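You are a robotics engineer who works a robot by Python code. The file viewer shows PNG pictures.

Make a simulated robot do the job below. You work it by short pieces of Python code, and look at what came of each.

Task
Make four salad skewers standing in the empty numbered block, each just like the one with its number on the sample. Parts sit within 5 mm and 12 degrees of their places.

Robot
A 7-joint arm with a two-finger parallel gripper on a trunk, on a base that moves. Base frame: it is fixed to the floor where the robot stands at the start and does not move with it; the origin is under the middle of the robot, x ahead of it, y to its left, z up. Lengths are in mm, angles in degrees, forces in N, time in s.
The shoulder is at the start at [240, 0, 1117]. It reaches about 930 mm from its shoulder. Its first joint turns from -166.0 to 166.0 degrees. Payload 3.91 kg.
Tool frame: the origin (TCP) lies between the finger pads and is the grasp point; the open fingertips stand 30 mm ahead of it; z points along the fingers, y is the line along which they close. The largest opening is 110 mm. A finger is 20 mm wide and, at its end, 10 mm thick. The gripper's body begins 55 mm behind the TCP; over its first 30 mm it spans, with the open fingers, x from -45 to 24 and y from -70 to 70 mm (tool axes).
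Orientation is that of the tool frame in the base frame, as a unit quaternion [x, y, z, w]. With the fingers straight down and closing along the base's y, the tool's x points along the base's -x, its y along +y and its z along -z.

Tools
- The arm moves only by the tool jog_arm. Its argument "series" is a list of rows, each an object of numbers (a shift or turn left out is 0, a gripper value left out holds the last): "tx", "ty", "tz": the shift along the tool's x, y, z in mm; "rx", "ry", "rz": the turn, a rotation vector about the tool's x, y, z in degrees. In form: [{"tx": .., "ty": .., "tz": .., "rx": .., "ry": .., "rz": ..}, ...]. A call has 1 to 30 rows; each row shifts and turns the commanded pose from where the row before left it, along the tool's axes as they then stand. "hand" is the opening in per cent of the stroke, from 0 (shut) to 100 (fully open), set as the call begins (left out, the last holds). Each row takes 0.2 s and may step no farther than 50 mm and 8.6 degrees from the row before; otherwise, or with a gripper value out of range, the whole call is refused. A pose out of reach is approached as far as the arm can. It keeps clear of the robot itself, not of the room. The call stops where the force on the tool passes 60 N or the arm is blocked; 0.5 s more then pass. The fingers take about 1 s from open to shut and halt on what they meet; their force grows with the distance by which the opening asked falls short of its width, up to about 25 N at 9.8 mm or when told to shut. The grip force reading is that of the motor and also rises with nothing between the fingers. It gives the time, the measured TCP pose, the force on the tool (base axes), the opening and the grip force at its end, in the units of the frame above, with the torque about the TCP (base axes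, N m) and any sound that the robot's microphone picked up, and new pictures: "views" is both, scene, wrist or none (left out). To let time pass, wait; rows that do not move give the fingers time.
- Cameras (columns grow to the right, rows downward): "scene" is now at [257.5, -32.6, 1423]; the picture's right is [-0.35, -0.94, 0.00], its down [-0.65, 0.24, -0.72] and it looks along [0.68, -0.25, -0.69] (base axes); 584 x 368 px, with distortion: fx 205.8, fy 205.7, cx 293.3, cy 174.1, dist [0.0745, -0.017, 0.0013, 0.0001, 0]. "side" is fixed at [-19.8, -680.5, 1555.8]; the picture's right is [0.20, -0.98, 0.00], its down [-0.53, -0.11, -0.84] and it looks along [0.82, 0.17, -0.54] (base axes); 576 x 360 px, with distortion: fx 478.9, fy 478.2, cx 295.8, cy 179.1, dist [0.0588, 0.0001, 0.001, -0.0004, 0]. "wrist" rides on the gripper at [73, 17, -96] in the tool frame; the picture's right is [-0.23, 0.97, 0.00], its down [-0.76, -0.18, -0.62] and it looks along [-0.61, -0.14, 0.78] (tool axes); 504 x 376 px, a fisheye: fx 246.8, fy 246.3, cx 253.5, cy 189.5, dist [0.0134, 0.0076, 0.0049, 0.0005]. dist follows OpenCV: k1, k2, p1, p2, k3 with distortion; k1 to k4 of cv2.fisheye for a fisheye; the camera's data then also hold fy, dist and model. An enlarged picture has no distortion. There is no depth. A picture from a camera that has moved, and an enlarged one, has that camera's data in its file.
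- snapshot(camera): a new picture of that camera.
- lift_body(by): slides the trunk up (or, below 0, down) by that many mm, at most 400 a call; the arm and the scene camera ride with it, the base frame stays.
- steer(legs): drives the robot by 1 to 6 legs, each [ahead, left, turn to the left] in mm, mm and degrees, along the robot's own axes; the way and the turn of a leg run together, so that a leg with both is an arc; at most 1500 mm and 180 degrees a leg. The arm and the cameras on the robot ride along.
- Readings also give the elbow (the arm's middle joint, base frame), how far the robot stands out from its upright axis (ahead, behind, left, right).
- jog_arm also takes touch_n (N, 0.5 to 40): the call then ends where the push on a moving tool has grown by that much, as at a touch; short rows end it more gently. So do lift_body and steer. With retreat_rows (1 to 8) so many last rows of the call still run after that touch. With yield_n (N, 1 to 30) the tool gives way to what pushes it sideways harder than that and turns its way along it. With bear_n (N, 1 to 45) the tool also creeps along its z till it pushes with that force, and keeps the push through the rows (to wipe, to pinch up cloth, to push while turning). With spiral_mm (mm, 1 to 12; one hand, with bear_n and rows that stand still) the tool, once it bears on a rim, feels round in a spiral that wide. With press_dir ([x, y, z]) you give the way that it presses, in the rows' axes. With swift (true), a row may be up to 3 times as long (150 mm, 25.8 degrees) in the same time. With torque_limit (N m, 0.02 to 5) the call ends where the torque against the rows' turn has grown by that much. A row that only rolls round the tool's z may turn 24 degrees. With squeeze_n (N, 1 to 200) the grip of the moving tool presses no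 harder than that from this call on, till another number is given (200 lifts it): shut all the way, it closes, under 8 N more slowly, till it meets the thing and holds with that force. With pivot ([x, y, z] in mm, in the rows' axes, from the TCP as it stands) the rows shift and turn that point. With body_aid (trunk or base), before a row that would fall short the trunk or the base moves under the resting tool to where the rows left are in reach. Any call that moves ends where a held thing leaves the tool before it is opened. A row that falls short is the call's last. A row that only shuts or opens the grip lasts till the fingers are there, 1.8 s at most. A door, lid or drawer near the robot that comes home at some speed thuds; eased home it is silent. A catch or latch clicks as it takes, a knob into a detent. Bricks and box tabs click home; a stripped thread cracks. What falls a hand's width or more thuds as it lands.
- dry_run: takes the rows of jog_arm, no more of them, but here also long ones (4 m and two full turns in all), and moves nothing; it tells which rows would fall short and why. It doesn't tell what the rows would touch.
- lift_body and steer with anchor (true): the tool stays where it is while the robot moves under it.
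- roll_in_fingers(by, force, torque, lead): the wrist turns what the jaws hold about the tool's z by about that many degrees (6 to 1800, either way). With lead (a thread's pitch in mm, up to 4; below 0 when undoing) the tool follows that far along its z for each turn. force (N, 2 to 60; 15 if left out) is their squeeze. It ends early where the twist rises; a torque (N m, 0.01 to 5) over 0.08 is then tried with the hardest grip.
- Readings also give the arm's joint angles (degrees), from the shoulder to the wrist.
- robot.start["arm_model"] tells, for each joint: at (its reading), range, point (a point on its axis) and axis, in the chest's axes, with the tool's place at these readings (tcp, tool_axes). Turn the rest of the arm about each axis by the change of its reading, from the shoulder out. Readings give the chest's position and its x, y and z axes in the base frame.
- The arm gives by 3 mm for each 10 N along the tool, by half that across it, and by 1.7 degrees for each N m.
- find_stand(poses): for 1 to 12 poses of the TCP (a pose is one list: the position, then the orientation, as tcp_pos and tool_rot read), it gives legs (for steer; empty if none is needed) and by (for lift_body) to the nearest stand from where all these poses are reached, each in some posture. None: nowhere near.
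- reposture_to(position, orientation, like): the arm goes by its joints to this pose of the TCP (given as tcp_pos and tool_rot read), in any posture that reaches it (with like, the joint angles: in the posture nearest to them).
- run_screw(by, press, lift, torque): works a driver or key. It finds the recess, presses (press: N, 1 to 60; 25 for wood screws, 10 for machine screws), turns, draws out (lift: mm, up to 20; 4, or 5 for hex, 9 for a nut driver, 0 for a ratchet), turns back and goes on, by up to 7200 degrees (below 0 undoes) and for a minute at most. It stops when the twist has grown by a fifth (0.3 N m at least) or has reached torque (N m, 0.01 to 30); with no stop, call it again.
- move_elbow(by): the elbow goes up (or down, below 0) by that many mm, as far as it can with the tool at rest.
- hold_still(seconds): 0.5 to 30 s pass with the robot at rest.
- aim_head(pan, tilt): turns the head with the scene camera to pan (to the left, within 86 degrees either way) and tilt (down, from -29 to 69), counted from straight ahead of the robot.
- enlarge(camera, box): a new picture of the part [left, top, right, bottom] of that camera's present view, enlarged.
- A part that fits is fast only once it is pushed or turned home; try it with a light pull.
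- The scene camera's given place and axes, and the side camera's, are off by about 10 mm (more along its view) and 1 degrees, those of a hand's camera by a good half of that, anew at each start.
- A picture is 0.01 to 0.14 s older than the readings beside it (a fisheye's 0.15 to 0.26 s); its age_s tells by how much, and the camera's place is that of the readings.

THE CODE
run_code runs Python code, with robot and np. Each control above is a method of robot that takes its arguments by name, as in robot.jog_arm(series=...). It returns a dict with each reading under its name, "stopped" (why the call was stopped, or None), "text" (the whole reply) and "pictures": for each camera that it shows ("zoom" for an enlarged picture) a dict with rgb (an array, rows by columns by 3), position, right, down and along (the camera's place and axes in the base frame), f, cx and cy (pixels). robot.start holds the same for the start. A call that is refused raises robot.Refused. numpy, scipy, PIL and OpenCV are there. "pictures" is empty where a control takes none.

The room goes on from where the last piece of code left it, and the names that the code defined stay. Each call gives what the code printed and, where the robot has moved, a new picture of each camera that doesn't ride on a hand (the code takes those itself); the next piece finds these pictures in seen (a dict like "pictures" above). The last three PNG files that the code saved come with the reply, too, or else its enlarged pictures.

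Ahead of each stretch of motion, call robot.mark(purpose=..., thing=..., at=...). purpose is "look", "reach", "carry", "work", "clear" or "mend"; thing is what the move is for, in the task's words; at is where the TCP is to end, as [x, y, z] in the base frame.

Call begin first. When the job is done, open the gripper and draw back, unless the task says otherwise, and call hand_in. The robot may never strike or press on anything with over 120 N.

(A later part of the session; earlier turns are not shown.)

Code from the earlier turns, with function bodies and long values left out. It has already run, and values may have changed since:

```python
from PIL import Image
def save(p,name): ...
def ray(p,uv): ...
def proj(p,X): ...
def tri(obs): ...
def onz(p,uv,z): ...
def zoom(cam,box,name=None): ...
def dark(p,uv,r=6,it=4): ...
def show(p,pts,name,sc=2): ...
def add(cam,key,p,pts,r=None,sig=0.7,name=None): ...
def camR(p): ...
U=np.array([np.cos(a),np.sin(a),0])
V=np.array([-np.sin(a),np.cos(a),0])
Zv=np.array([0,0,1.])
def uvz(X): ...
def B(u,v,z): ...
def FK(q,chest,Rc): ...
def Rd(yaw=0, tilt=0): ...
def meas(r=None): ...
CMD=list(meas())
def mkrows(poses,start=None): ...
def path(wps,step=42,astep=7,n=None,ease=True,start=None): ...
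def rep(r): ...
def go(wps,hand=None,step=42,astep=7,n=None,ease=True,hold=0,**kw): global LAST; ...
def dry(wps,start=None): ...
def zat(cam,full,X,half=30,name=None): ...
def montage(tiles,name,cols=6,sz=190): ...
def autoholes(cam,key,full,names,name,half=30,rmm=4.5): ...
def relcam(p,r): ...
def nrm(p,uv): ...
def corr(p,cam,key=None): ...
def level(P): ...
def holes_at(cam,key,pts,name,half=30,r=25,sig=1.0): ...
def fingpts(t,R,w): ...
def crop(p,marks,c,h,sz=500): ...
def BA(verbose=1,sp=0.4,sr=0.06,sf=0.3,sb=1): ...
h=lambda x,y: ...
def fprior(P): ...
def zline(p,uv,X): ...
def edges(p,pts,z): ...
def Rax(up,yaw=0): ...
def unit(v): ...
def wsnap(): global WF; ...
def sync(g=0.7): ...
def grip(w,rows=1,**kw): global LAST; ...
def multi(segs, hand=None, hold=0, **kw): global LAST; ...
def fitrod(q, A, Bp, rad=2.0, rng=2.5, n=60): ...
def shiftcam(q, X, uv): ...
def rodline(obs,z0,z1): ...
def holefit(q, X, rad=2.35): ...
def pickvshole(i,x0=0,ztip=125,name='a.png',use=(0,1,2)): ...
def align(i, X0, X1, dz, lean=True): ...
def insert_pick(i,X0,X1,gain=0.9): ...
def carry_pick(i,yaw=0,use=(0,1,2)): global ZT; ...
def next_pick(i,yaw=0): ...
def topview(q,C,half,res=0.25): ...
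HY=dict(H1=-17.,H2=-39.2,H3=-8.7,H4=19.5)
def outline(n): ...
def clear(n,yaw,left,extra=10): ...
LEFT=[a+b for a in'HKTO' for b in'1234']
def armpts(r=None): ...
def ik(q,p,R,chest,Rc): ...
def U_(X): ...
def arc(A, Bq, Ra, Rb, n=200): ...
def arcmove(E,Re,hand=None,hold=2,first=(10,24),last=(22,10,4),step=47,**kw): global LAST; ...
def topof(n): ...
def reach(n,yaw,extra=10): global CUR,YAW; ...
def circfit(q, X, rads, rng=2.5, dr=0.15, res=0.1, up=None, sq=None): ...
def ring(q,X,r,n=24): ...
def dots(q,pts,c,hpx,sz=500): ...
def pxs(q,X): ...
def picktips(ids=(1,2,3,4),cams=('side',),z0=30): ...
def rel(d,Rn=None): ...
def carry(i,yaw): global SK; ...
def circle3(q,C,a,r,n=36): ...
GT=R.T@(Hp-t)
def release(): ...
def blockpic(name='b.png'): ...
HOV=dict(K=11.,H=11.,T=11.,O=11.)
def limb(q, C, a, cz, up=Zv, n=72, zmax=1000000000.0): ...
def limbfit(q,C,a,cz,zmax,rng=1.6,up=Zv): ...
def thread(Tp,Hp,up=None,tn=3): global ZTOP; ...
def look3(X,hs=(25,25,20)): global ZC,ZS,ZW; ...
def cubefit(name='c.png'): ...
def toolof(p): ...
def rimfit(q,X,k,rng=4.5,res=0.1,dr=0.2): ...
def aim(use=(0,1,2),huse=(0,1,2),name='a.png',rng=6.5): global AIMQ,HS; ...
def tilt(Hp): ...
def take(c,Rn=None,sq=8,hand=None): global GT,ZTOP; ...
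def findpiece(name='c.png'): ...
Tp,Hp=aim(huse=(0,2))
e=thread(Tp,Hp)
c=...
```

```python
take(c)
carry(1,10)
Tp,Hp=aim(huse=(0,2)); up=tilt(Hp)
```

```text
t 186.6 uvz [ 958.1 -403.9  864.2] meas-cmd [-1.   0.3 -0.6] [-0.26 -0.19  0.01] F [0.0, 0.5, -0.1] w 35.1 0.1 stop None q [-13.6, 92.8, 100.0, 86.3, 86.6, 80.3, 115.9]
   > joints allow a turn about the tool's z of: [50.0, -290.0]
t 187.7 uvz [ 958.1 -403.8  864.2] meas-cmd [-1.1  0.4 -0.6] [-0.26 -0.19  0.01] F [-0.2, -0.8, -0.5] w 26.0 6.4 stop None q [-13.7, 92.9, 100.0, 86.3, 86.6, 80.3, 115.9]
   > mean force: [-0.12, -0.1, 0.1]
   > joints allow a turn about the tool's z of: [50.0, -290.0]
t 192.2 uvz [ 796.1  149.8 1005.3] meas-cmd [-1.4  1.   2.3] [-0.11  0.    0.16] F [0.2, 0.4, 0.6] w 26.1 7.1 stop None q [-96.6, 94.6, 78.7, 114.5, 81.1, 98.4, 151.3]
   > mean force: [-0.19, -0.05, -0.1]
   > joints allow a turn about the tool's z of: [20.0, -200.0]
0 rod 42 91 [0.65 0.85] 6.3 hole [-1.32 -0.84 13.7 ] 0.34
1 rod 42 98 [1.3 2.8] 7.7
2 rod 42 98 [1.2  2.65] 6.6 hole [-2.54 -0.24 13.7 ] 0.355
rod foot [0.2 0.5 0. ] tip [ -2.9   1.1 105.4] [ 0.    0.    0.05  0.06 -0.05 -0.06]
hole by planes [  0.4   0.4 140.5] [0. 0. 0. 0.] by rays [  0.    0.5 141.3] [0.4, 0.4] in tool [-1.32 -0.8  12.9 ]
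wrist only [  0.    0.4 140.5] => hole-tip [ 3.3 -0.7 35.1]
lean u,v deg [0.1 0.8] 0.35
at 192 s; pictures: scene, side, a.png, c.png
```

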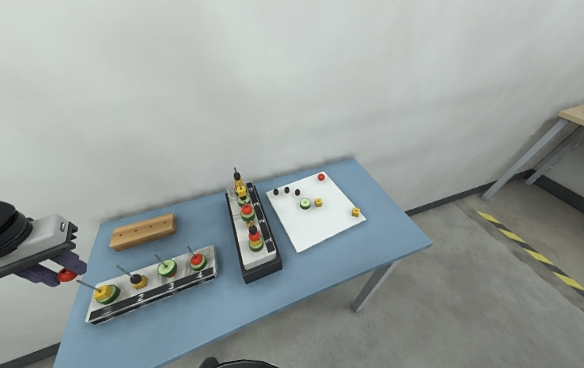

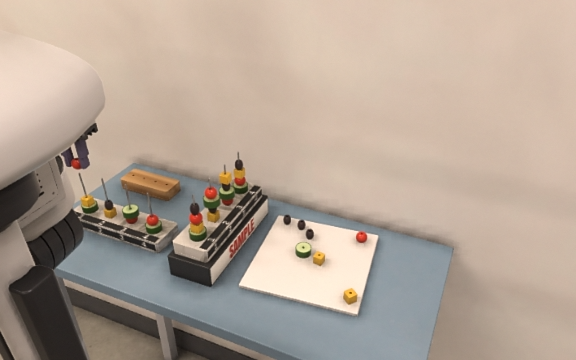

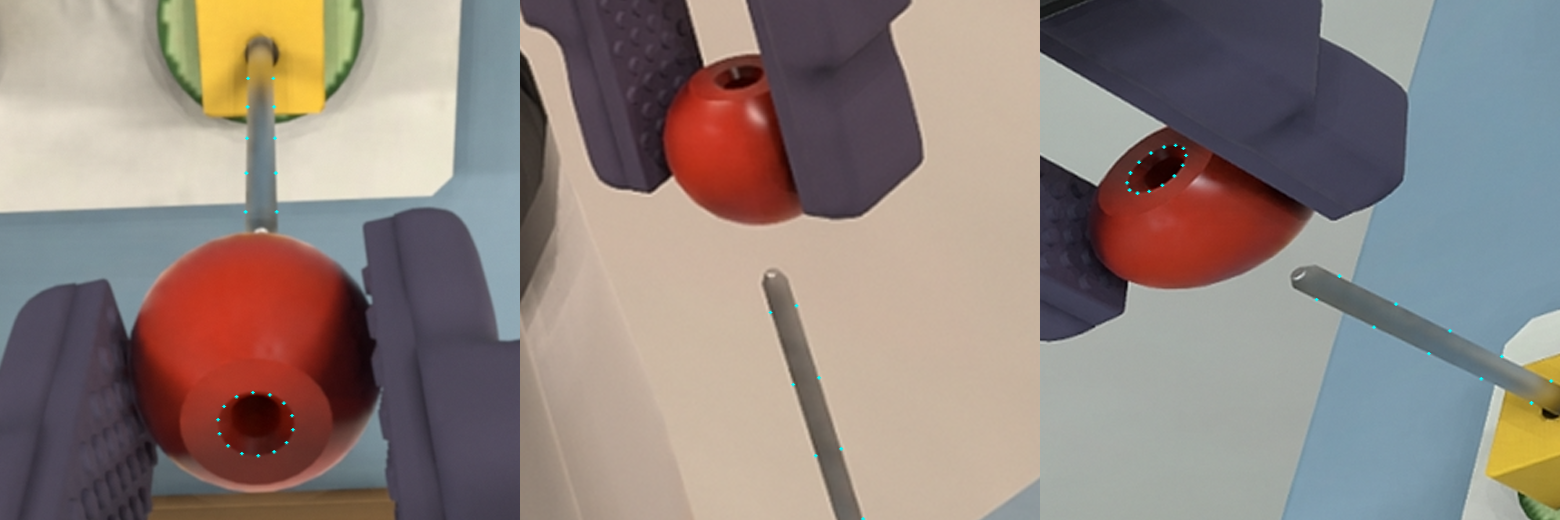

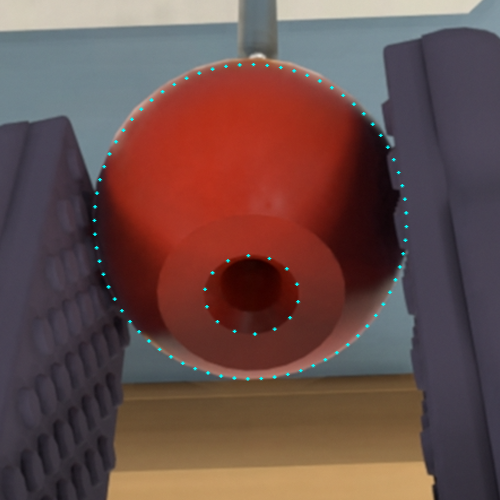

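```python
print([(y,float(clear('K2',y,LEFT))) for y in range(20,50,5)])
e=thread(Tp,Hp)
if e<4:
    release(); blockpic()
    reach('K2',33,extra=9); c,yw=findpiece('c.png')
```

```text
[(20, 3.5), (25, 6.2), (30, 8.7), (35, 11.1), (40, 13.3), (45, 15.4)]
t 196.2 uvz [794.6 148.6 922.3] meas-cmd [-2.5  0.2  1. ] [-0.11  0.    0.16] F [0.1, 0.0, 1.4] w 26.1 7.7 stop None q [-97.2, 89.2, 87.7, 116.4, 89.8, 92.6, 151.1]
   > joints allow a turn about the tool's z of: [20.0, -320.0]
piece over its place by 0.3 end off by -1.2
t 197.0 uvz [794.6 148.5 922.2] meas-cmd [-2.5  0.1  0.9] [-0.11  0.    0.16] F [0.2, 0.3, 0.6] w 34.8 0.0 stop None q [-97.2, 89.2, 87.7, 116.4, 89.8, 92.6, 151.1]
   > mean force: [0.39, 0.05, 0.65]
   > joints allow a turn about the tool's z of: [20.0, -320.0]
t 201.5 uvz [ 872.8 -375.4  893.8] meas-cmd [-1.4 -0.5  0.8] [-0.23 -0.04  0.22] F [0.0, -1.3, -0.7] w 45.0 0.1 stop None q [-22.0, 98.5, 98.9, 107.1, 84.4, 79.2, 63.4]
   > mean force: [-0.57, 0.04, -0.11]
   > joints allow a turn about the tool's z of: [100.0, -240.0]
arm [array([ 800.,  -27., 1163.]), array([ 847., -137., 1145.]), array([ 873., -376., 1098.])]
K2 at [ 873.8 -373.3  846.5] vs map [0.7 0.9 0. ] vs hand [  1.2   1.1 -47.1] 17.7 0.479
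at 202 s; pictures: scene, side, b.png, c.png
```

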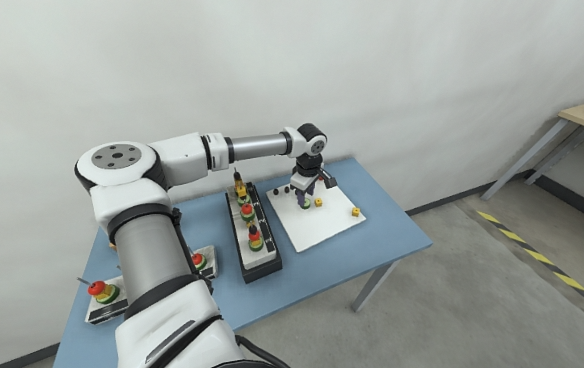

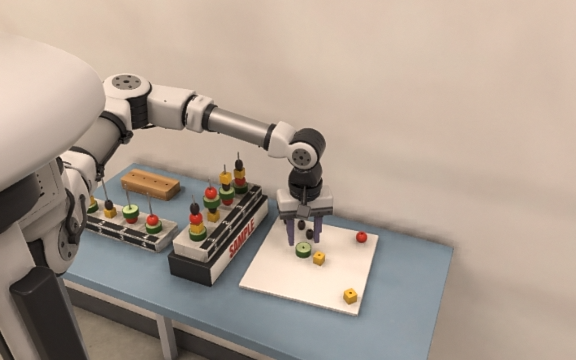

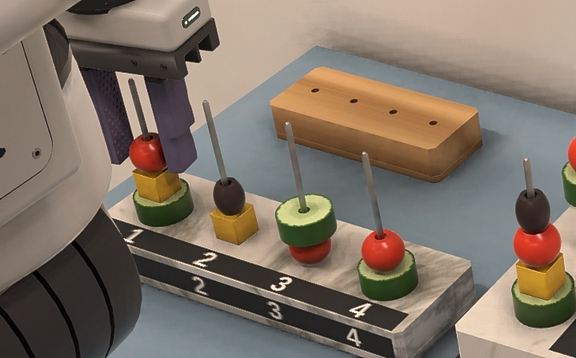

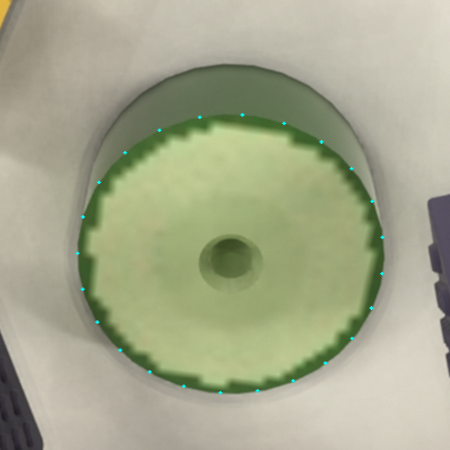

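```python
HOV['K']=24.
take(c)
carry(2,12)
Tp,Hp=aim(huse=(0,1,2))
```

```text
t 203.0 uvz [ 874.3 -374.   862.1] meas-cmd [-1.1 -0.2 -1.3] [-0.23 -0.04  0.22] F [0.0, -0.1, -0.4] w 45.0 0.0 stop None q [-21.4, 96.4, 101.7, 106.6, 87.2, 77.2, 63.2]
   > joints allow a turn about the tool's z of: [100.0, -240.0]
t 204.5 uvz [ 874.3 -374.   862. ] meas-cmd [-1.1 -0.2 -1.4] [-0.23 -0.04  0.22] F [-0.1, 0.4, 0.0] w 34.3 6.9 stop None q [-21.4, 96.4, 101.7, 106.6, 87.2, 77.2, 63.2]
   > mean force: [0.15, 0.05, 0.08]
   > joints allow a turn about the tool's z of: [100.0, -240.0]
t 208.4 uvz [ 795.2   87.  1017. ] meas-cmd [-0.8  0.3  2.3] [-0.    0.11 -0.02] F [0.1, -0.4, -0.4] w 34.3 6.8 stop None q [-93.7, 96.9, 77.1, 121.2, 77.4, 97.4, 139.2]
   > mean force: [-0.05, -0.35, -0.34]
   > joints allow a turn about the tool's z of: [30.0, -140.0]
0 rod 50 77 [-0.45 -0.55] 7.3 hole [-0.27 -0.37 18.2 ] 0.194
1 rod 50 98 [-0.   -0.15] 6.2 hole [ 0.12 -1.21 18.2 ] 0.206
2 rod 50 98 [ 0.05 -0.1 ] 6.8 hole [-0.99 -0.32 18.2 ] 0.226
rod foot [-0.5 -0.3  0. ] tip [ -0.4  -0.6 105.3] [-0.   -0.02 -0.06 -0.06  0.07  0.07]
hole by planes [  0.   -0.  147.6] [-0.01 -0.01 -0.05 -0.05  0.06  0.06] by rays [  0.    0.1 147.1] [0.3, 0.2, 0.4] in tool [-0.83 -0.41 18.7 ]
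wrist only [ -0.5   0.  147.6] => hole-tip [ 0.4  0.6 42.3]
at 208 s; pictures: scene, side, a.png
```

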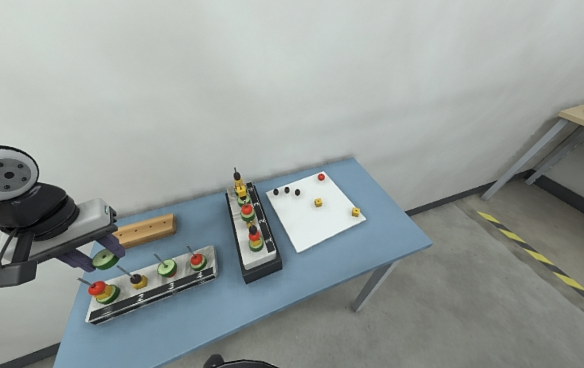

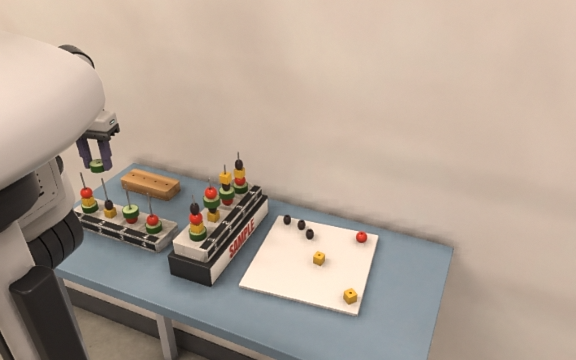

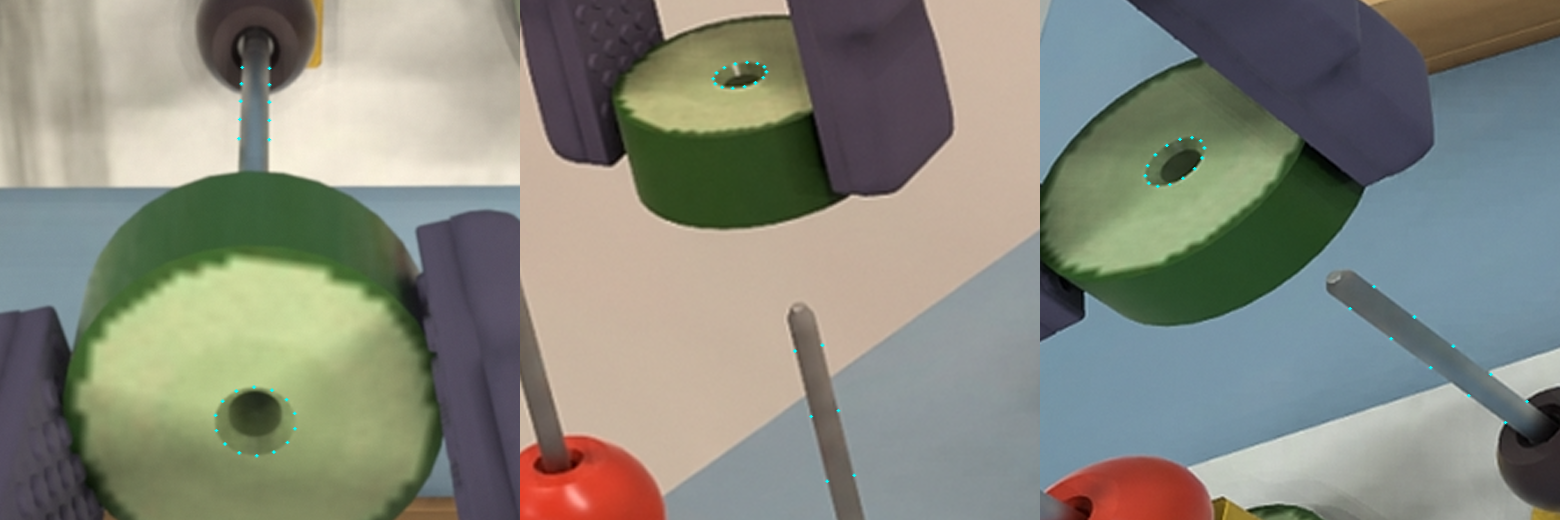

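```python
e=thread(Tp,Hp)
if e<4:
    release(); blockpic()
    reach('H3',-9,extra=25); c,yw=findpiece('c.png')
```

```text
t 212.6 uvz [794.4  88.3 929.3] meas-cmd [-1.7  1.6  0.2] [ 0.    0.   -0.02] F [0.0, 0.2, 0.5] w 34.3 6.4 stop None q [-94.4, 91.1, 87.5, 123.7, 87.8, 91.4, 138.8]
   > joints allow a turn about the tool's z of: [30.0, -310.0]
piece over its place by -0.6 end off by -2.1
t 213.4 uvz [794.7  88.  929.2] meas-cmd [-1.3  1.3  0.1] [ 0.    0.   -0.02] F [-0.6, -0.5, -0.8] w 45.5 0.1 stop None q [-94.3, 91.1, 87.6, 123.7, 87.8, 91.4, 138.8]
   > mean force: [-0.15, -0.12, -0.12]
   > joints allow a turn about the tool's z of: [30.0, -310.0]
t 217.7 uvz [ 859.5 -416.2  892.1] meas-cmd [-0.6  1.  -0.9] [-0.13 -0.09 -0.06] F [-0.2, -0.9, 0.7] w 45.5 0.0 stop None q [-16.0, 97.5, 98.4, 104.9, 84.8, 80.1, 101.1]
   > mean force: [-0.1, 0.49, 0.13]
   > joints allow a turn about the tool's z of: [70.0, -280.0]
arm [array([ 811.,  -64., 1158.]), array([ 850., -177., 1142.]), array([ 860., -418., 1099.])]
square [0. 0. 0.] 9.9 -8.7
H3 at [ 860.4 -417.5  850.5] vs map [ 1.3 -1.   0. ] vs hand [  1.1  -0.3 -42.9] 2.75 0.25
at 218 s; pictures: scene, side, b.png, c.png
```

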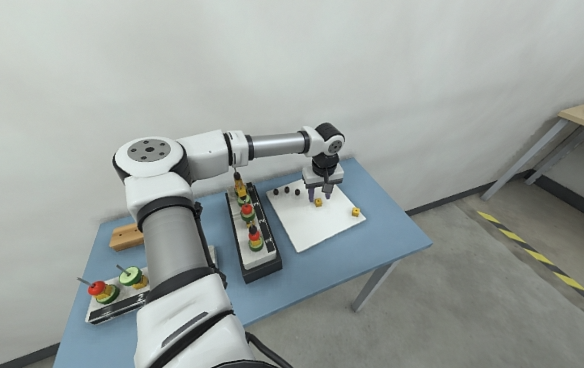

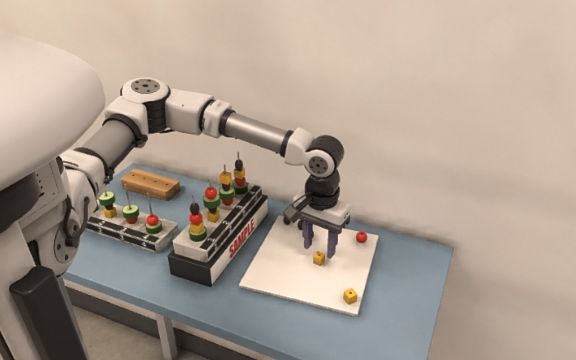

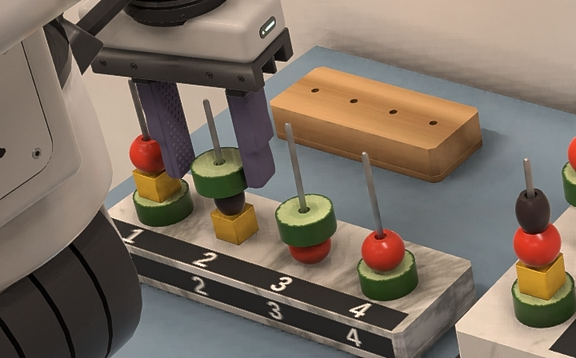

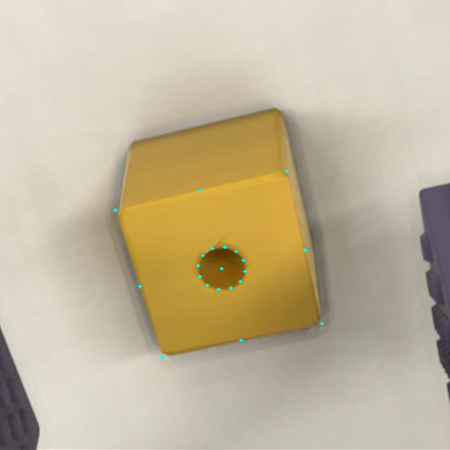

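```python
take(c,Rd(yw),hand=29)
carry(4,-1.2)
Tp,Hp=aim(huse=(0,2)); Hc=cubefit()
```

```text
t 219.4 uvz [ 860.9 -417.9  864. ] meas-cmd [-0.4 -0.3 -0.1] [-0.13 -0.09  0.01] F [0.5, 0.1, -0.1] w 29.2 0.1 stop None q [-15.3, 95.3, 101.1, 104.0, 87.5, 78.1, 101.1]
   > joints allow a turn about the tool's z of: [70.0, -270.0]
t 220.6 uvz [ 860.8 -417.8  864. ] meas-cmd [-0.4 -0.2 -0.1] [-0.11  0.02  0.24] F [0.3, 0.4, -0.1] w 19.6 7.2 stop None q [-15.4, 95.3, 101.1, 104.0, 87.5, 78.1, 101.1]
   > mean force: [-0.17, -0.29, -0.1]
   > joints allow a turn about the tool's z of: [70.0, -270.0]
t 224.3 uvz [ 792.8  -37.4 1002.2] meas-cmd [-0.4 -0.   0. ] [-0.25 -0.2   0.33] F [0.9, 0.7, 0.2] w 19.6 6.8 stop None q [-82.2, 98.5, 77.6, 131.7, 75.6, 93.5, 130.8]
   > mean force: [-0.21, -0.01, 0.05]
   > joints allow a turn about the tool's z of: [40.0, -120.0]
0 rod 44 82 [-2.9  -5.05] 4.2 hole [ 0.87 -0.72 14.69] 0.265
1 rod 44 98 [0.05 0.3 ] 4.8
2 rod 44 96 [-0.7 -1.5] 5.9 hole [ 0.69  0.08 14.7 ] 0.283
rod foot [-0.3 -0.3  0. ] tip [ -5.2  -4.2 105.2] [-0.04 -0.09 -0.14 -0.14  0.16  0.18]
hole by planes [ -2.2  -0.4 136.2] [ 0.  0. -0. -0.] by rays [ -2.1  -0.3 137.8] [0.0, 0.0] in tool [ 1.8  -0.45 13.09]
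wrist only [ -1.2  -0.6 136.2] => hole-tip [ 3.1  3.9 31. ]
cube: planes [ -0.9  -0.3 135.9] [-0.08 -0.08 -0.17 -0.17  0.22  0.22] rays [ -0.9  -0.3 135.9] [0.2, 0.2, 0.3] in tool [ 0.59 -0.39 15.  ]
at 224 s; pictures: scene, side, a.png, c.png
```

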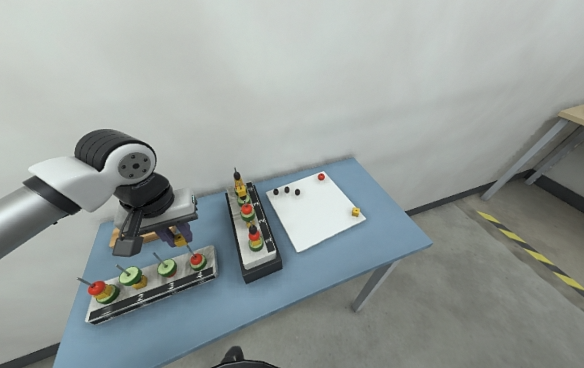

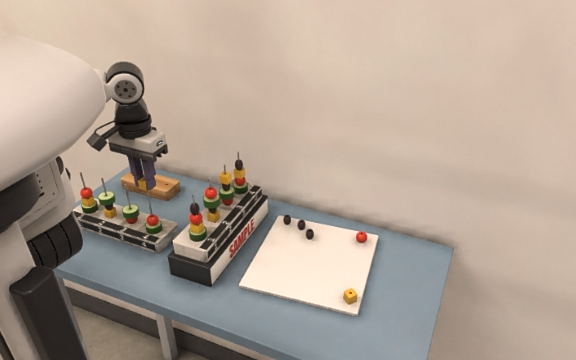

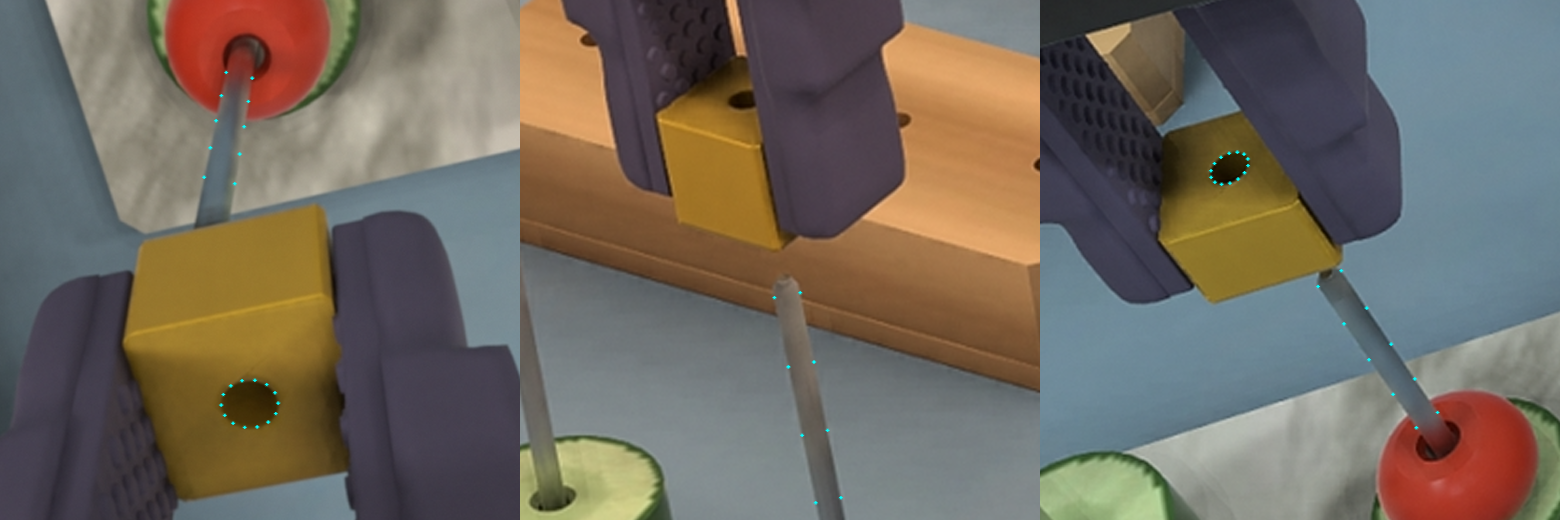

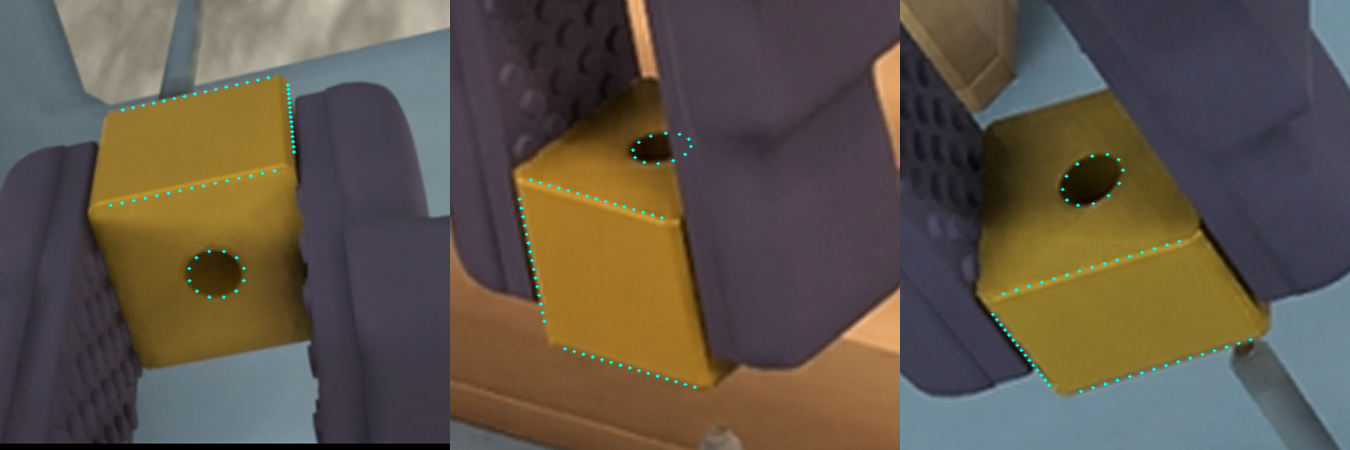

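```python
print([(n,[(y,float(clear(n,y,LEFT,9))) for y in range(-30,31,10)]) for n in('O1','O2','O3')])
e=thread(Tp,0.65*Hc+0.35*Hp)
if e<4:
    release(); blockpic()
    reach('O3',12,extra=9.5); c,yw=findpiece('c.png')
```

```text
[('O1', [(-30, 1.9), (-20, 3.0), (-10, 3.8), (0, 3.4), (10, 2.0), (20, 2.4), (30, 5.3)]), ('O2', [(-30, 1.8), (-20, 0.8), (-10, 1.5), (0, 3.4), (10, 2.0), (20, 2.4), (30, 5.3)]), ('O3', [(-30, 2.2), (-20, 0.9), (-10, 1.3), (0, 4.5), (10, 8.7), (20, 12.7), (30, 15.7)])]
t 228.3 uvz [793.  -36.1 924.8] meas-cmd [-1.6  0.9 -0.3] [-0.25 -0.2   0.33] F [-0.6, 0.8, -0.5] w 19.6 6.6 stop None q [-82.0, 93.7, 89.0, 133.4, 86.9, 88.2, 130.2]
   > joints allow a turn about the tool's z of: [40.0, -300.0]
piece over its place by 1.2 end off by -0.3
t 229.1 uvz [793.  -36.1 924.8] meas-cmd [-1.6  0.9 -0.3] [-0.25 -0.2  -0.24] F [0.0, 1.1, 0.0] w 29.5 0.0 stop None q [-82.0, 93.7, 89.0, 133.4, 86.9, 88.2, 129.7]
   > mean force: [0.13, 0.17, 0.25]
   > joints allow a turn about the tool's z of: [40.0, -300.0]
t 232.8 uvz [ 927.7 -369.6  893. ] meas-cmd [ 0.2 -0.2  0. ] [-0.11 -0.12 -0.02] F [0.1, -1.0, 0.0] w 29.5 0.0 stop None q [-20.7, 97.0, 99.0, 97.1, 84.1, 80.3, 92.7]
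   > mean force: [0.08, -0.07, -0.02]
   > joints allow a turn about the tool's z of: [80.0, -270.0]
arm [array([ 803.,  -34., 1155.]), array([ 866., -136., 1139.]), array([ 928., -369., 1097.])]
O3 at [ 927.3 -368.3  854.5] vs map [0.8 0.4 0. ] vs hand [ -0.7   0.5 -38.3] 3.75 0.349
at 233 s; pictures: scene, side, b.png, c.png
```

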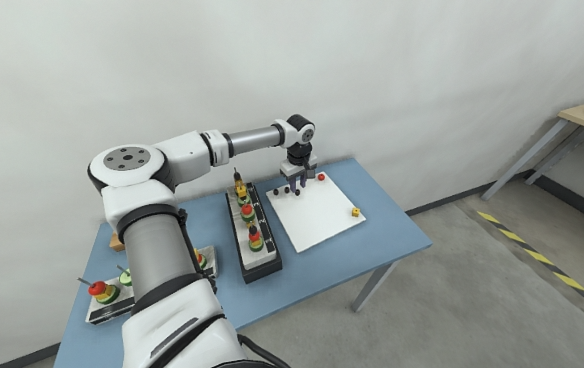

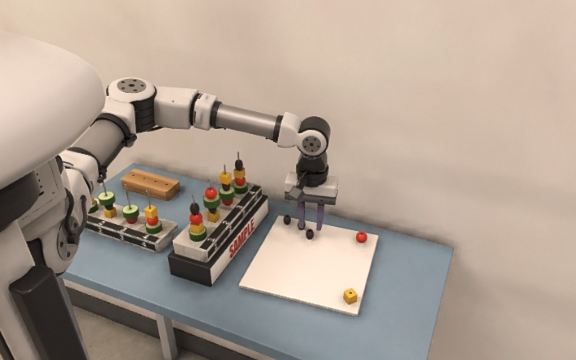

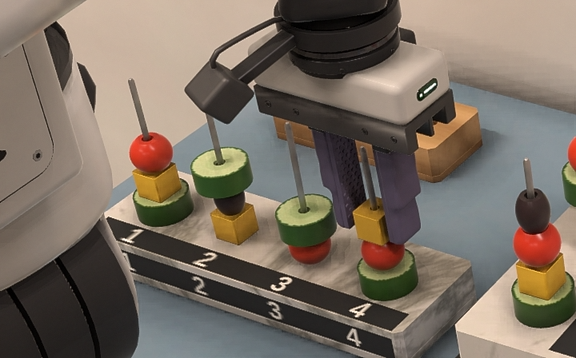

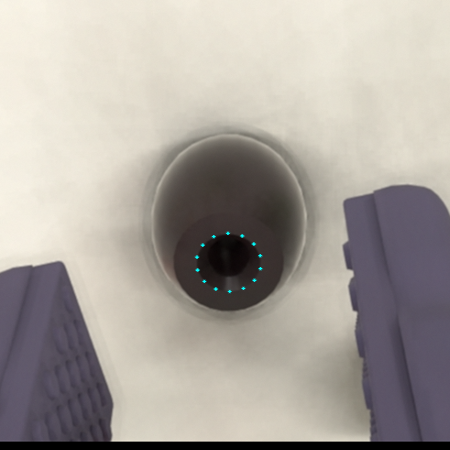

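```python
take(c)
GT[2]=13.
carry(3,8)
Tp,Hp=aim(huse=(0,2),rng=7.5)
```

```text
t 234.1 uvz [ 926.2 -369.2  866. ] meas-cmd [-0.6 -0.3  0.3] [-0.11 -0.12 -0.02] F [-0.1, 0.2, -0.9] w 29.5 0.1 stop None q [-20.4, 95.0, 101.2, 97.0, 86.3, 78.4, 92.4]
   > joints allow a turn about the tool's z of: [80.0, -270.0]
t 235.5 uvz [ 926.2 -369.2  866. ] meas-cmd [-0.6 -0.3  0.3] [-0.11 -0.12 -0.02] F [0.5, 1.0, 0.7] w 18.7 6.6 stop None q [-20.4, 95.0, 101.2, 97.0, 86.3, 78.4, 92.4]
   > mean force: [0.04, -0.04, -0.18]
   > joints allow a turn about the tool's z of: [80.0, -270.0]
t 239.2 uvz [ 793.8   25.1 1003.6] meas-cmd [-0.7  0.5  0.4] [-0.23 -0.11 -0.12] F [-0.3, 0.0, 0.0] w 18.7 6.9 stop None q [-89.0, 97.6, 78.7, 127.5, 77.2, 94.3, 132.2]
   > mean force: [0.35, 0.02, -0.07]
   > joints allow a turn about the tool's z of: [40.0, -130.0]
0 rod 44 92 [-1.2 -2. ] 5.3 hole [-0.35 -0.05 13.  ] 0.427
1 rod 44 98 [-1.5  -2.65] 4.9
2 rod 44 98 [-1.3 -2.5] 5.6 hole [-1.85 -0.87 13.  ] 0.393
rod foot [ 0.1 -0.5  0. ] tip [  1.4  -2.4 105.2] [-0.04 -0.04 -0.12 -0.11  0.15  0.13]
hole by planes [  1.9   0.3 139.3] [-0. -0. -0.  0.] by rays [  1.3   0.4 138.2] [0.7, 0.7] in tool [-1.9  -0.46 14.1 ]
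wrist only [ -0.3   0.5 139.3] => hole-tip [ 0.5  2.8 34.1]
at 239 s; pictures: scene, side, a.png
```

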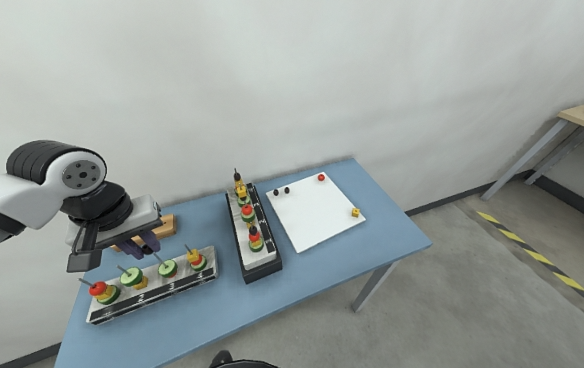

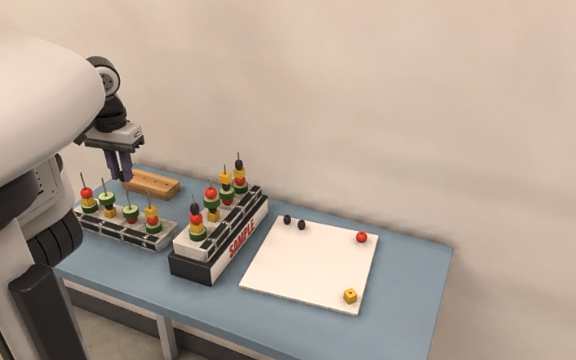

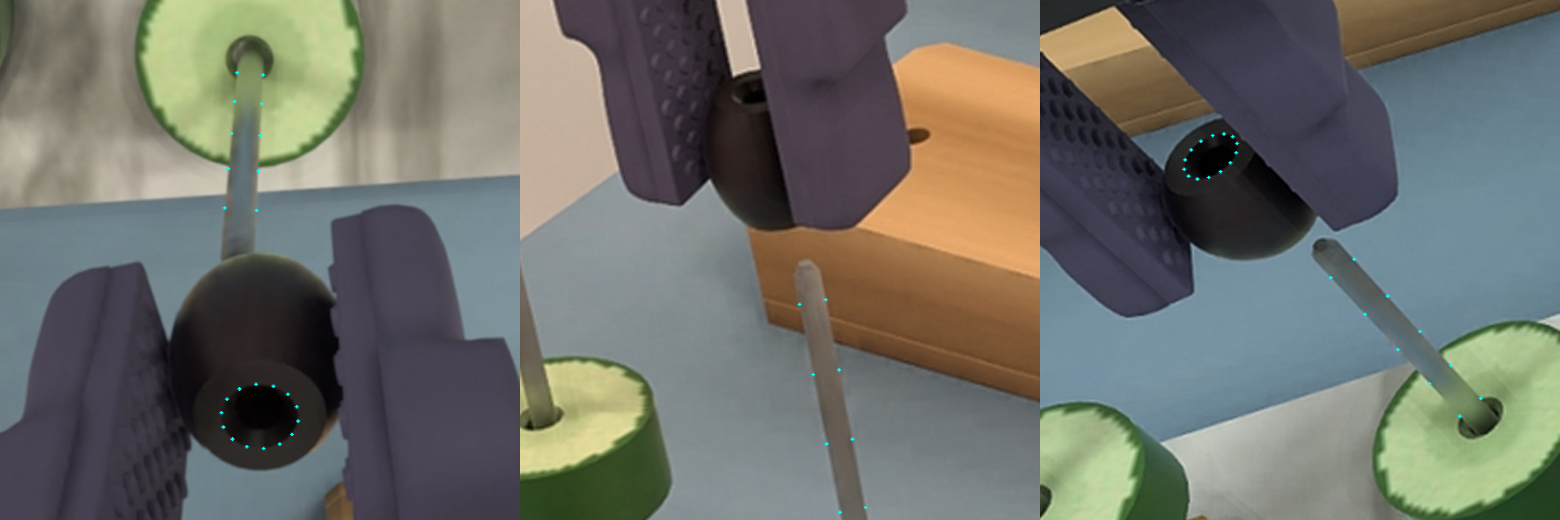

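```python
e=thread(Tp,Hp-0.4*U)
if e<4:
    release(); blockpic()
    reach('O2',0,extra=9); c,yw=findpiece('c.png')
```

```text
t 243.2 uvz [791.5  24.5 928.3] meas-cmd [-1.5  0.2 -0.2] [-0.23 -0.11 -0.12] F [0.1, -0.6, 1.0] w 18.7 6.7 stop None q [-89.4, 92.8, 88.7, 129.8, 87.2, 89.3, 131.5]
   > joints allow a turn about the tool's z of: [40.0, -300.0]
piece over its place by 0.9 end off by -0.6
t 244.0 uvz [791.3  24.7 929.2] meas-cmd [-1.6  0.4  0.7] [-0.23 -0.11 -0.12] F [0.6, 0.4, -0.3] w 28.9 0.1 stop None q [-89.5, 92.8, 88.7, 129.9, 87.2, 89.2, 131.5]
   > mean force: [0.09, -0.15, -0.2]
   > joints allow a turn about the tool's z of: [40.0, -300.0]
t 248.0 uvz [ 950.  -339.5  893. ] meas-cmd [-1.6 -0.3  0. ] [-0.13 -0.1  -0.08] F [-0.2, -0.1, 0.1] w 28.9 0.1 stop None q [-23.6, 97.0, 99.1, 95.4, 84.0, 80.4, 109.3]
   > mean force: [-0.09, 0.39, -0.04]
   > joints allow a turn about the tool's z of: [60.0, -290.0]
arm [array([ 799.,  -18., 1154.]), array([ 870., -114., 1139.]), array([ 950., -341., 1098.])]
O2 at [ 951.4 -338.6  854.5] vs map [ 0.8 -0.1  0. ] vs hand [  1.4   2.3 -39.9] 3.75 0.345
at 248 s; pictures: scene, side, b.png, c.png
```

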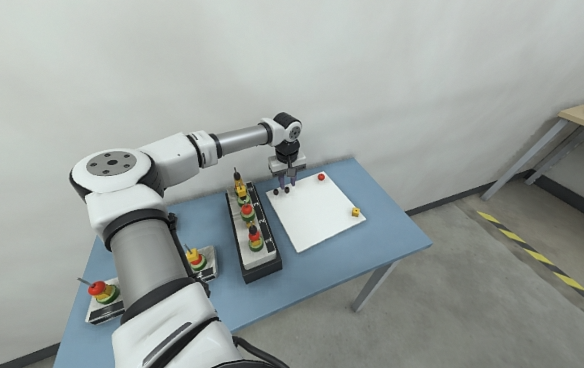

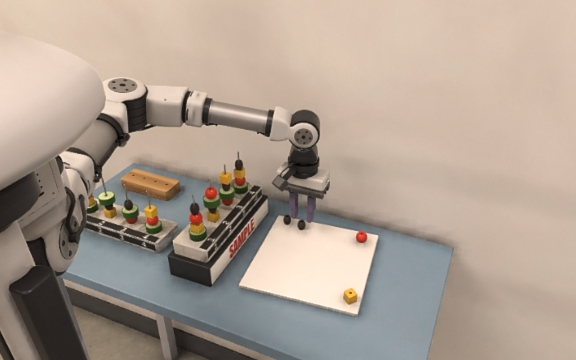

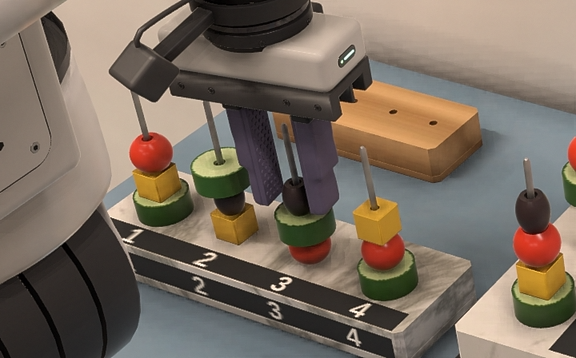

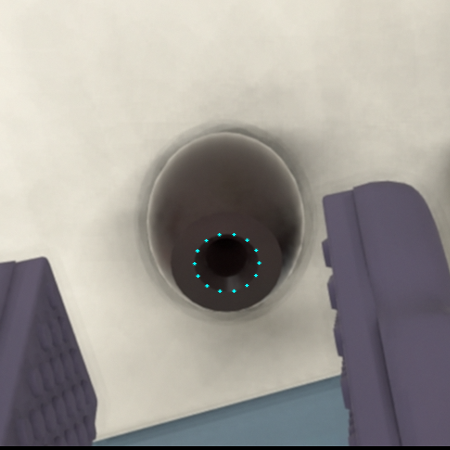

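```python
take(c)
GT[2]=13.
carry(1,12)
Tp,Hp=aim(huse=(0,2),rng=7)
```

```text
t 249.4 uvz [ 951.9 -336.2  864. ] meas-cmd [-1.1  0.7 -0.1] [-0.13 -0.1  -0.08] F [0.2, -0.7, 0.2] w 28.9 0.0 stop None q [-23.6, 94.9, 101.4, 94.9, 86.2, 78.3, 109.5]
   > joints allow a turn about the tool's z of: [60.0, -290.0]
t 250.8 uvz [ 951.9 -336.5  863.8] meas-cmd [-1.1  0.4 -0.3] [-0.13 -0.1  -0.08] F [-0.4, -0.1, 0.0] w 19.1 6.9 stop None q [-23.6, 94.9, 101.4, 94.9, 86.2, 78.3, 109.5]
   > mean force: [-0.03, 0.21, -0.05]
   > joints allow a turn about the tool's z of: [60.0, -290.0]
t 254.9 uvz [ 797.   148.7 1003.6] meas-cmd [-0.5 -0.   0.4] [-0.34 -0.12  0.1 ] F [0.2, -0.5, -0.8] w 19.1 6.7 stop None q [-97.0, 96.4, 80.0, 114.8, 80.3, 96.3, 149.4]
   > mean force: [0.2, -0.06, 0.08]
   > joints allow a turn about the tool's z of: [20.0, -180.0]
0 rod 64 92 [-0.55 -0.55] 6.1 hole [ 0.58 -0.5  12.99] 0.412
1 rod 64 98 [-0.4  -0.45] 7.9
2 rod 64 98 [-0.5  -0.55] 7.1 hole [-0.9   0.21 13.  ] 0.295
rod foot [-0.  -0.5  0. ] tip [  0.2  -0.6 105.4] [ 0.    0.    0.04  0.04 -0.04 -0.04]
hole by planes [ -0.6  -0.6 139.5] [-0. -0.  0.  0.] by rays [ -1.1  -0.6 140.6] [0.5, 0.5] in tool [ 0.73 -0.46 11.9 ]
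wrist only [ -0.9  -0.6 139.5] => hole-tip [-0.8 -0.  34.1]
at 255 s; pictures: scene, side, a.png
```

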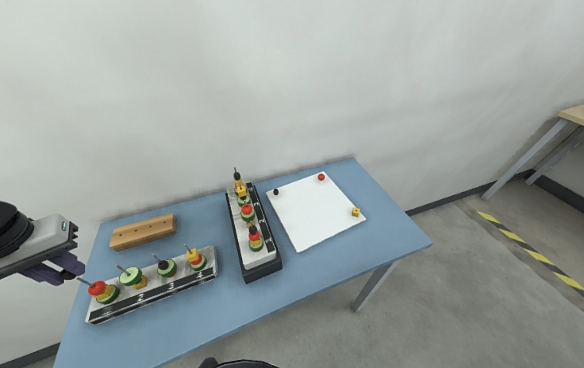

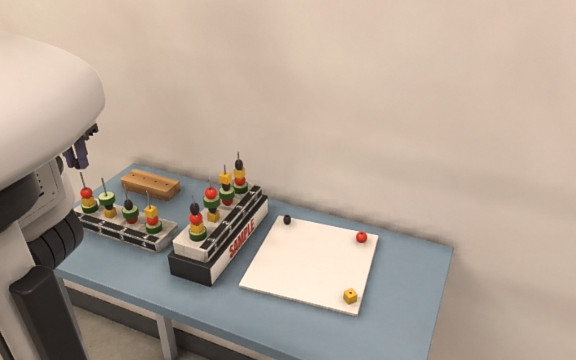

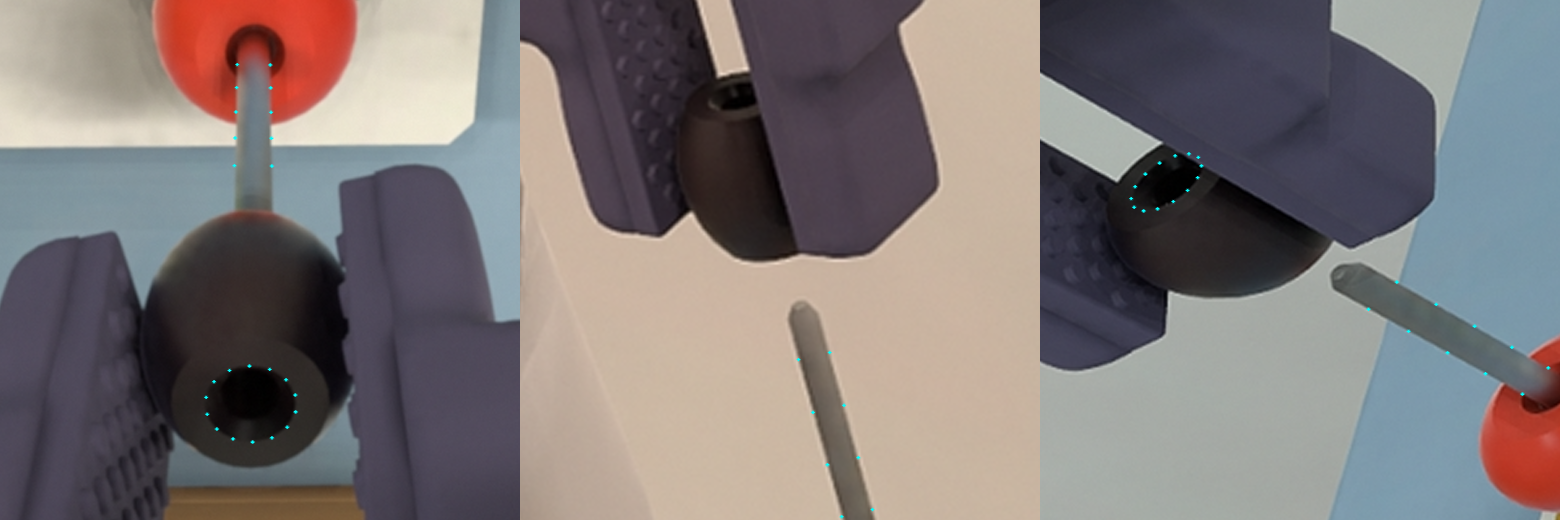

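```python
e=thread(Tp,Hp-0.4*U)
if e<4:
    release(); blockpic()
    reach('T4',5,extra=9); c,yw=findpiece('c.png')
```

```text
t 258.1 uvz [796.6 148.9 946.9] meas-cmd [-1.8 -0.5  0.8] [-0.23 -0.12  0.1 ] F [0.8, 0.0, 0.3] w 19.1 7.3 stop None q [-97.2, 92.6, 86.1, 116.2, 86.2, 92.3, 149.1]
   > joints allow a turn about the tool's z of: [20.0, -320.0]
piece over its place by 1.9 end off by 0.4
t 258.9 uvz [796.5 148.8 946.9] meas-cmd [-1.9 -0.5  0.8] [-0.23 -0.12  0.1 ] F [-0.1, -0.1, -0.2] w 28.8 0.1 stop None q [-97.3, 92.6, 86.1, 116.2, 86.2, 92.3, 149.1]
   > mean force: [0.03, -0.04, 0.21]
   > joints allow a turn about the tool's z of: [20.0, -320.0]
t 263.8 uvz [ 962.4 -484.3  893.1] meas-cmd [-1.7 -1.   0.1] [-0.34  0.13 -0.03] F [0.3, -0.1, -0.2] w 34.8 0.0 stop None q [-0.8, 94.4, 99.3, 73.3, 83.0, 82.8, 103.4]
   > mean force: [0.15, 0.23, -0.09]
   > joints allow a turn about the tool's z of: [70.0, -280.0]
arm [array([ 816., -159., 1140.]), array([ 885., -257., 1129.]), array([ 962., -487., 1097.])]
T4 at [ 965.7 -482.7  852.5] vs map [ 2.6 -0.2  0. ] vs hand [  2.7   2.6 -39.9] 3.75 0.209
at 264 s; pictures: scene, side, b.png, c.png
```

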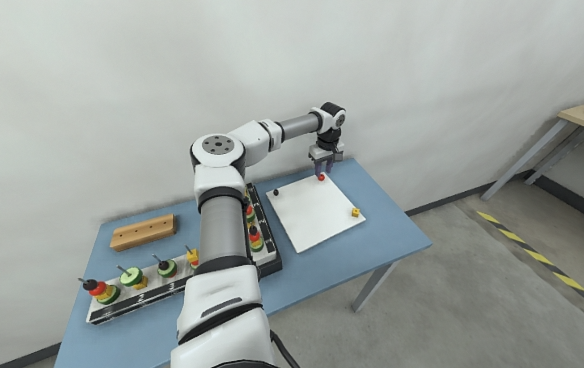

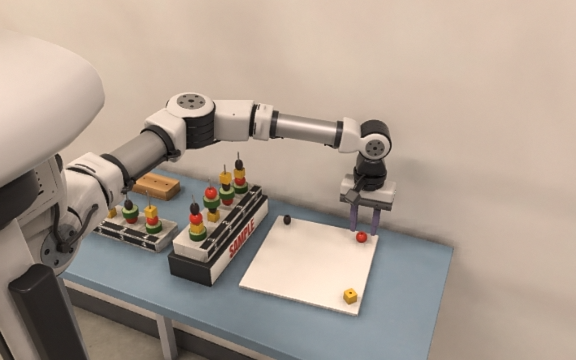

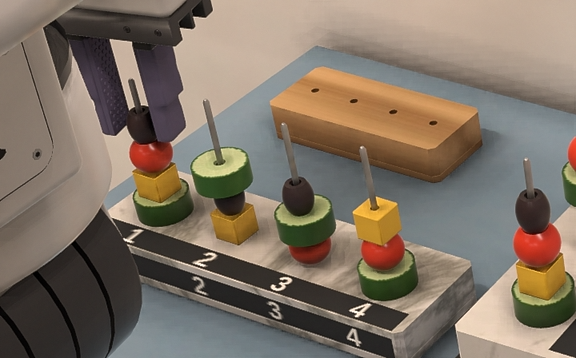

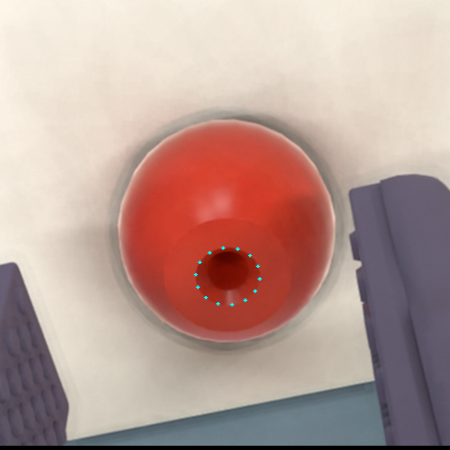

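```python
take(c)
CMD[0]=CMD[0]+B(-0.8,0,0)
carry(2,10)
Tp,Hp=aim(huse=(0,2),rng=7); up=tilt(Hp)
```

```text
t 265.1 uvz [ 966.1 -481.1  865.8] meas-cmd [-0.8 -0.5 -0.3] [-0.34  0.13 -0.03] F [0.2, 0.6, -0.1] w 34.8 0.0 stop None q [-0.9, 92.4, 100.8, 72.7, 84.4, 80.8, 103.9]
   > joints allow a turn about the tool's z of: [60.0, -280.0]
t 266.5 uvz [ 966.2 -481.   865.9] meas-cmd [-0.7 -0.4 -0.2] [-0.34  0.13 -0.14] F [1.1, 0.4, -0.3] w 26.1 5.6 stop None q [-0.9, 92.4, 100.7, 72.7, 84.4, 80.8, 103.9]
   > mean force: [-0.33, 0.0, 0.18]
   > joints allow a turn about the tool's z of: [60.0, -280.0]
t 271.0 uvz [ 796.2   87.2 1002.8] meas-cmd [ 0.2  0.5 -0.4] [-0.23 -0.23 -0.07] F [0.1, -0.5, -0.2] w 26.1 6.5 stop None q [-94.1, 97.2, 79.4, 121.8, 78.5, 95.0, 141.1]
   > mean force: [0.45, -0.16, -0.26]
   > joints allow a turn about the tool's z of: [30.0, -150.0]
0 rod 66 90 [2.05 2.25] 6.2 hole [ 0.93  1.38 13.7 ] 0.32
1 rod 66 98 [-0.4 -0.6] 6.5
2 rod 66 98 [-0.15 -0.3 ] 6.8 hole [-1.01  0.83 13.71] 0.353
rod foot [1.4 1.4 0. ] tip [  3.    2.2 105.3] [ 0.01  0.02  0.06  0.07 -0.07 -0.07]
hole by planes [  1.1   1.6 137.9] [-0. -0. -0.  0.] by rays [  0.3   1.7 137.5] [0.8, 0.8] in tool [-0.32  1.05 14.11]
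wrist only [ -0.9   1.8 137.9] => hole-tip [-1.9 -0.6 32.6]
lean u,v deg [4.2 0.2] 0.35
at 271 s; pictures: scene, side, a.png, c.png
```

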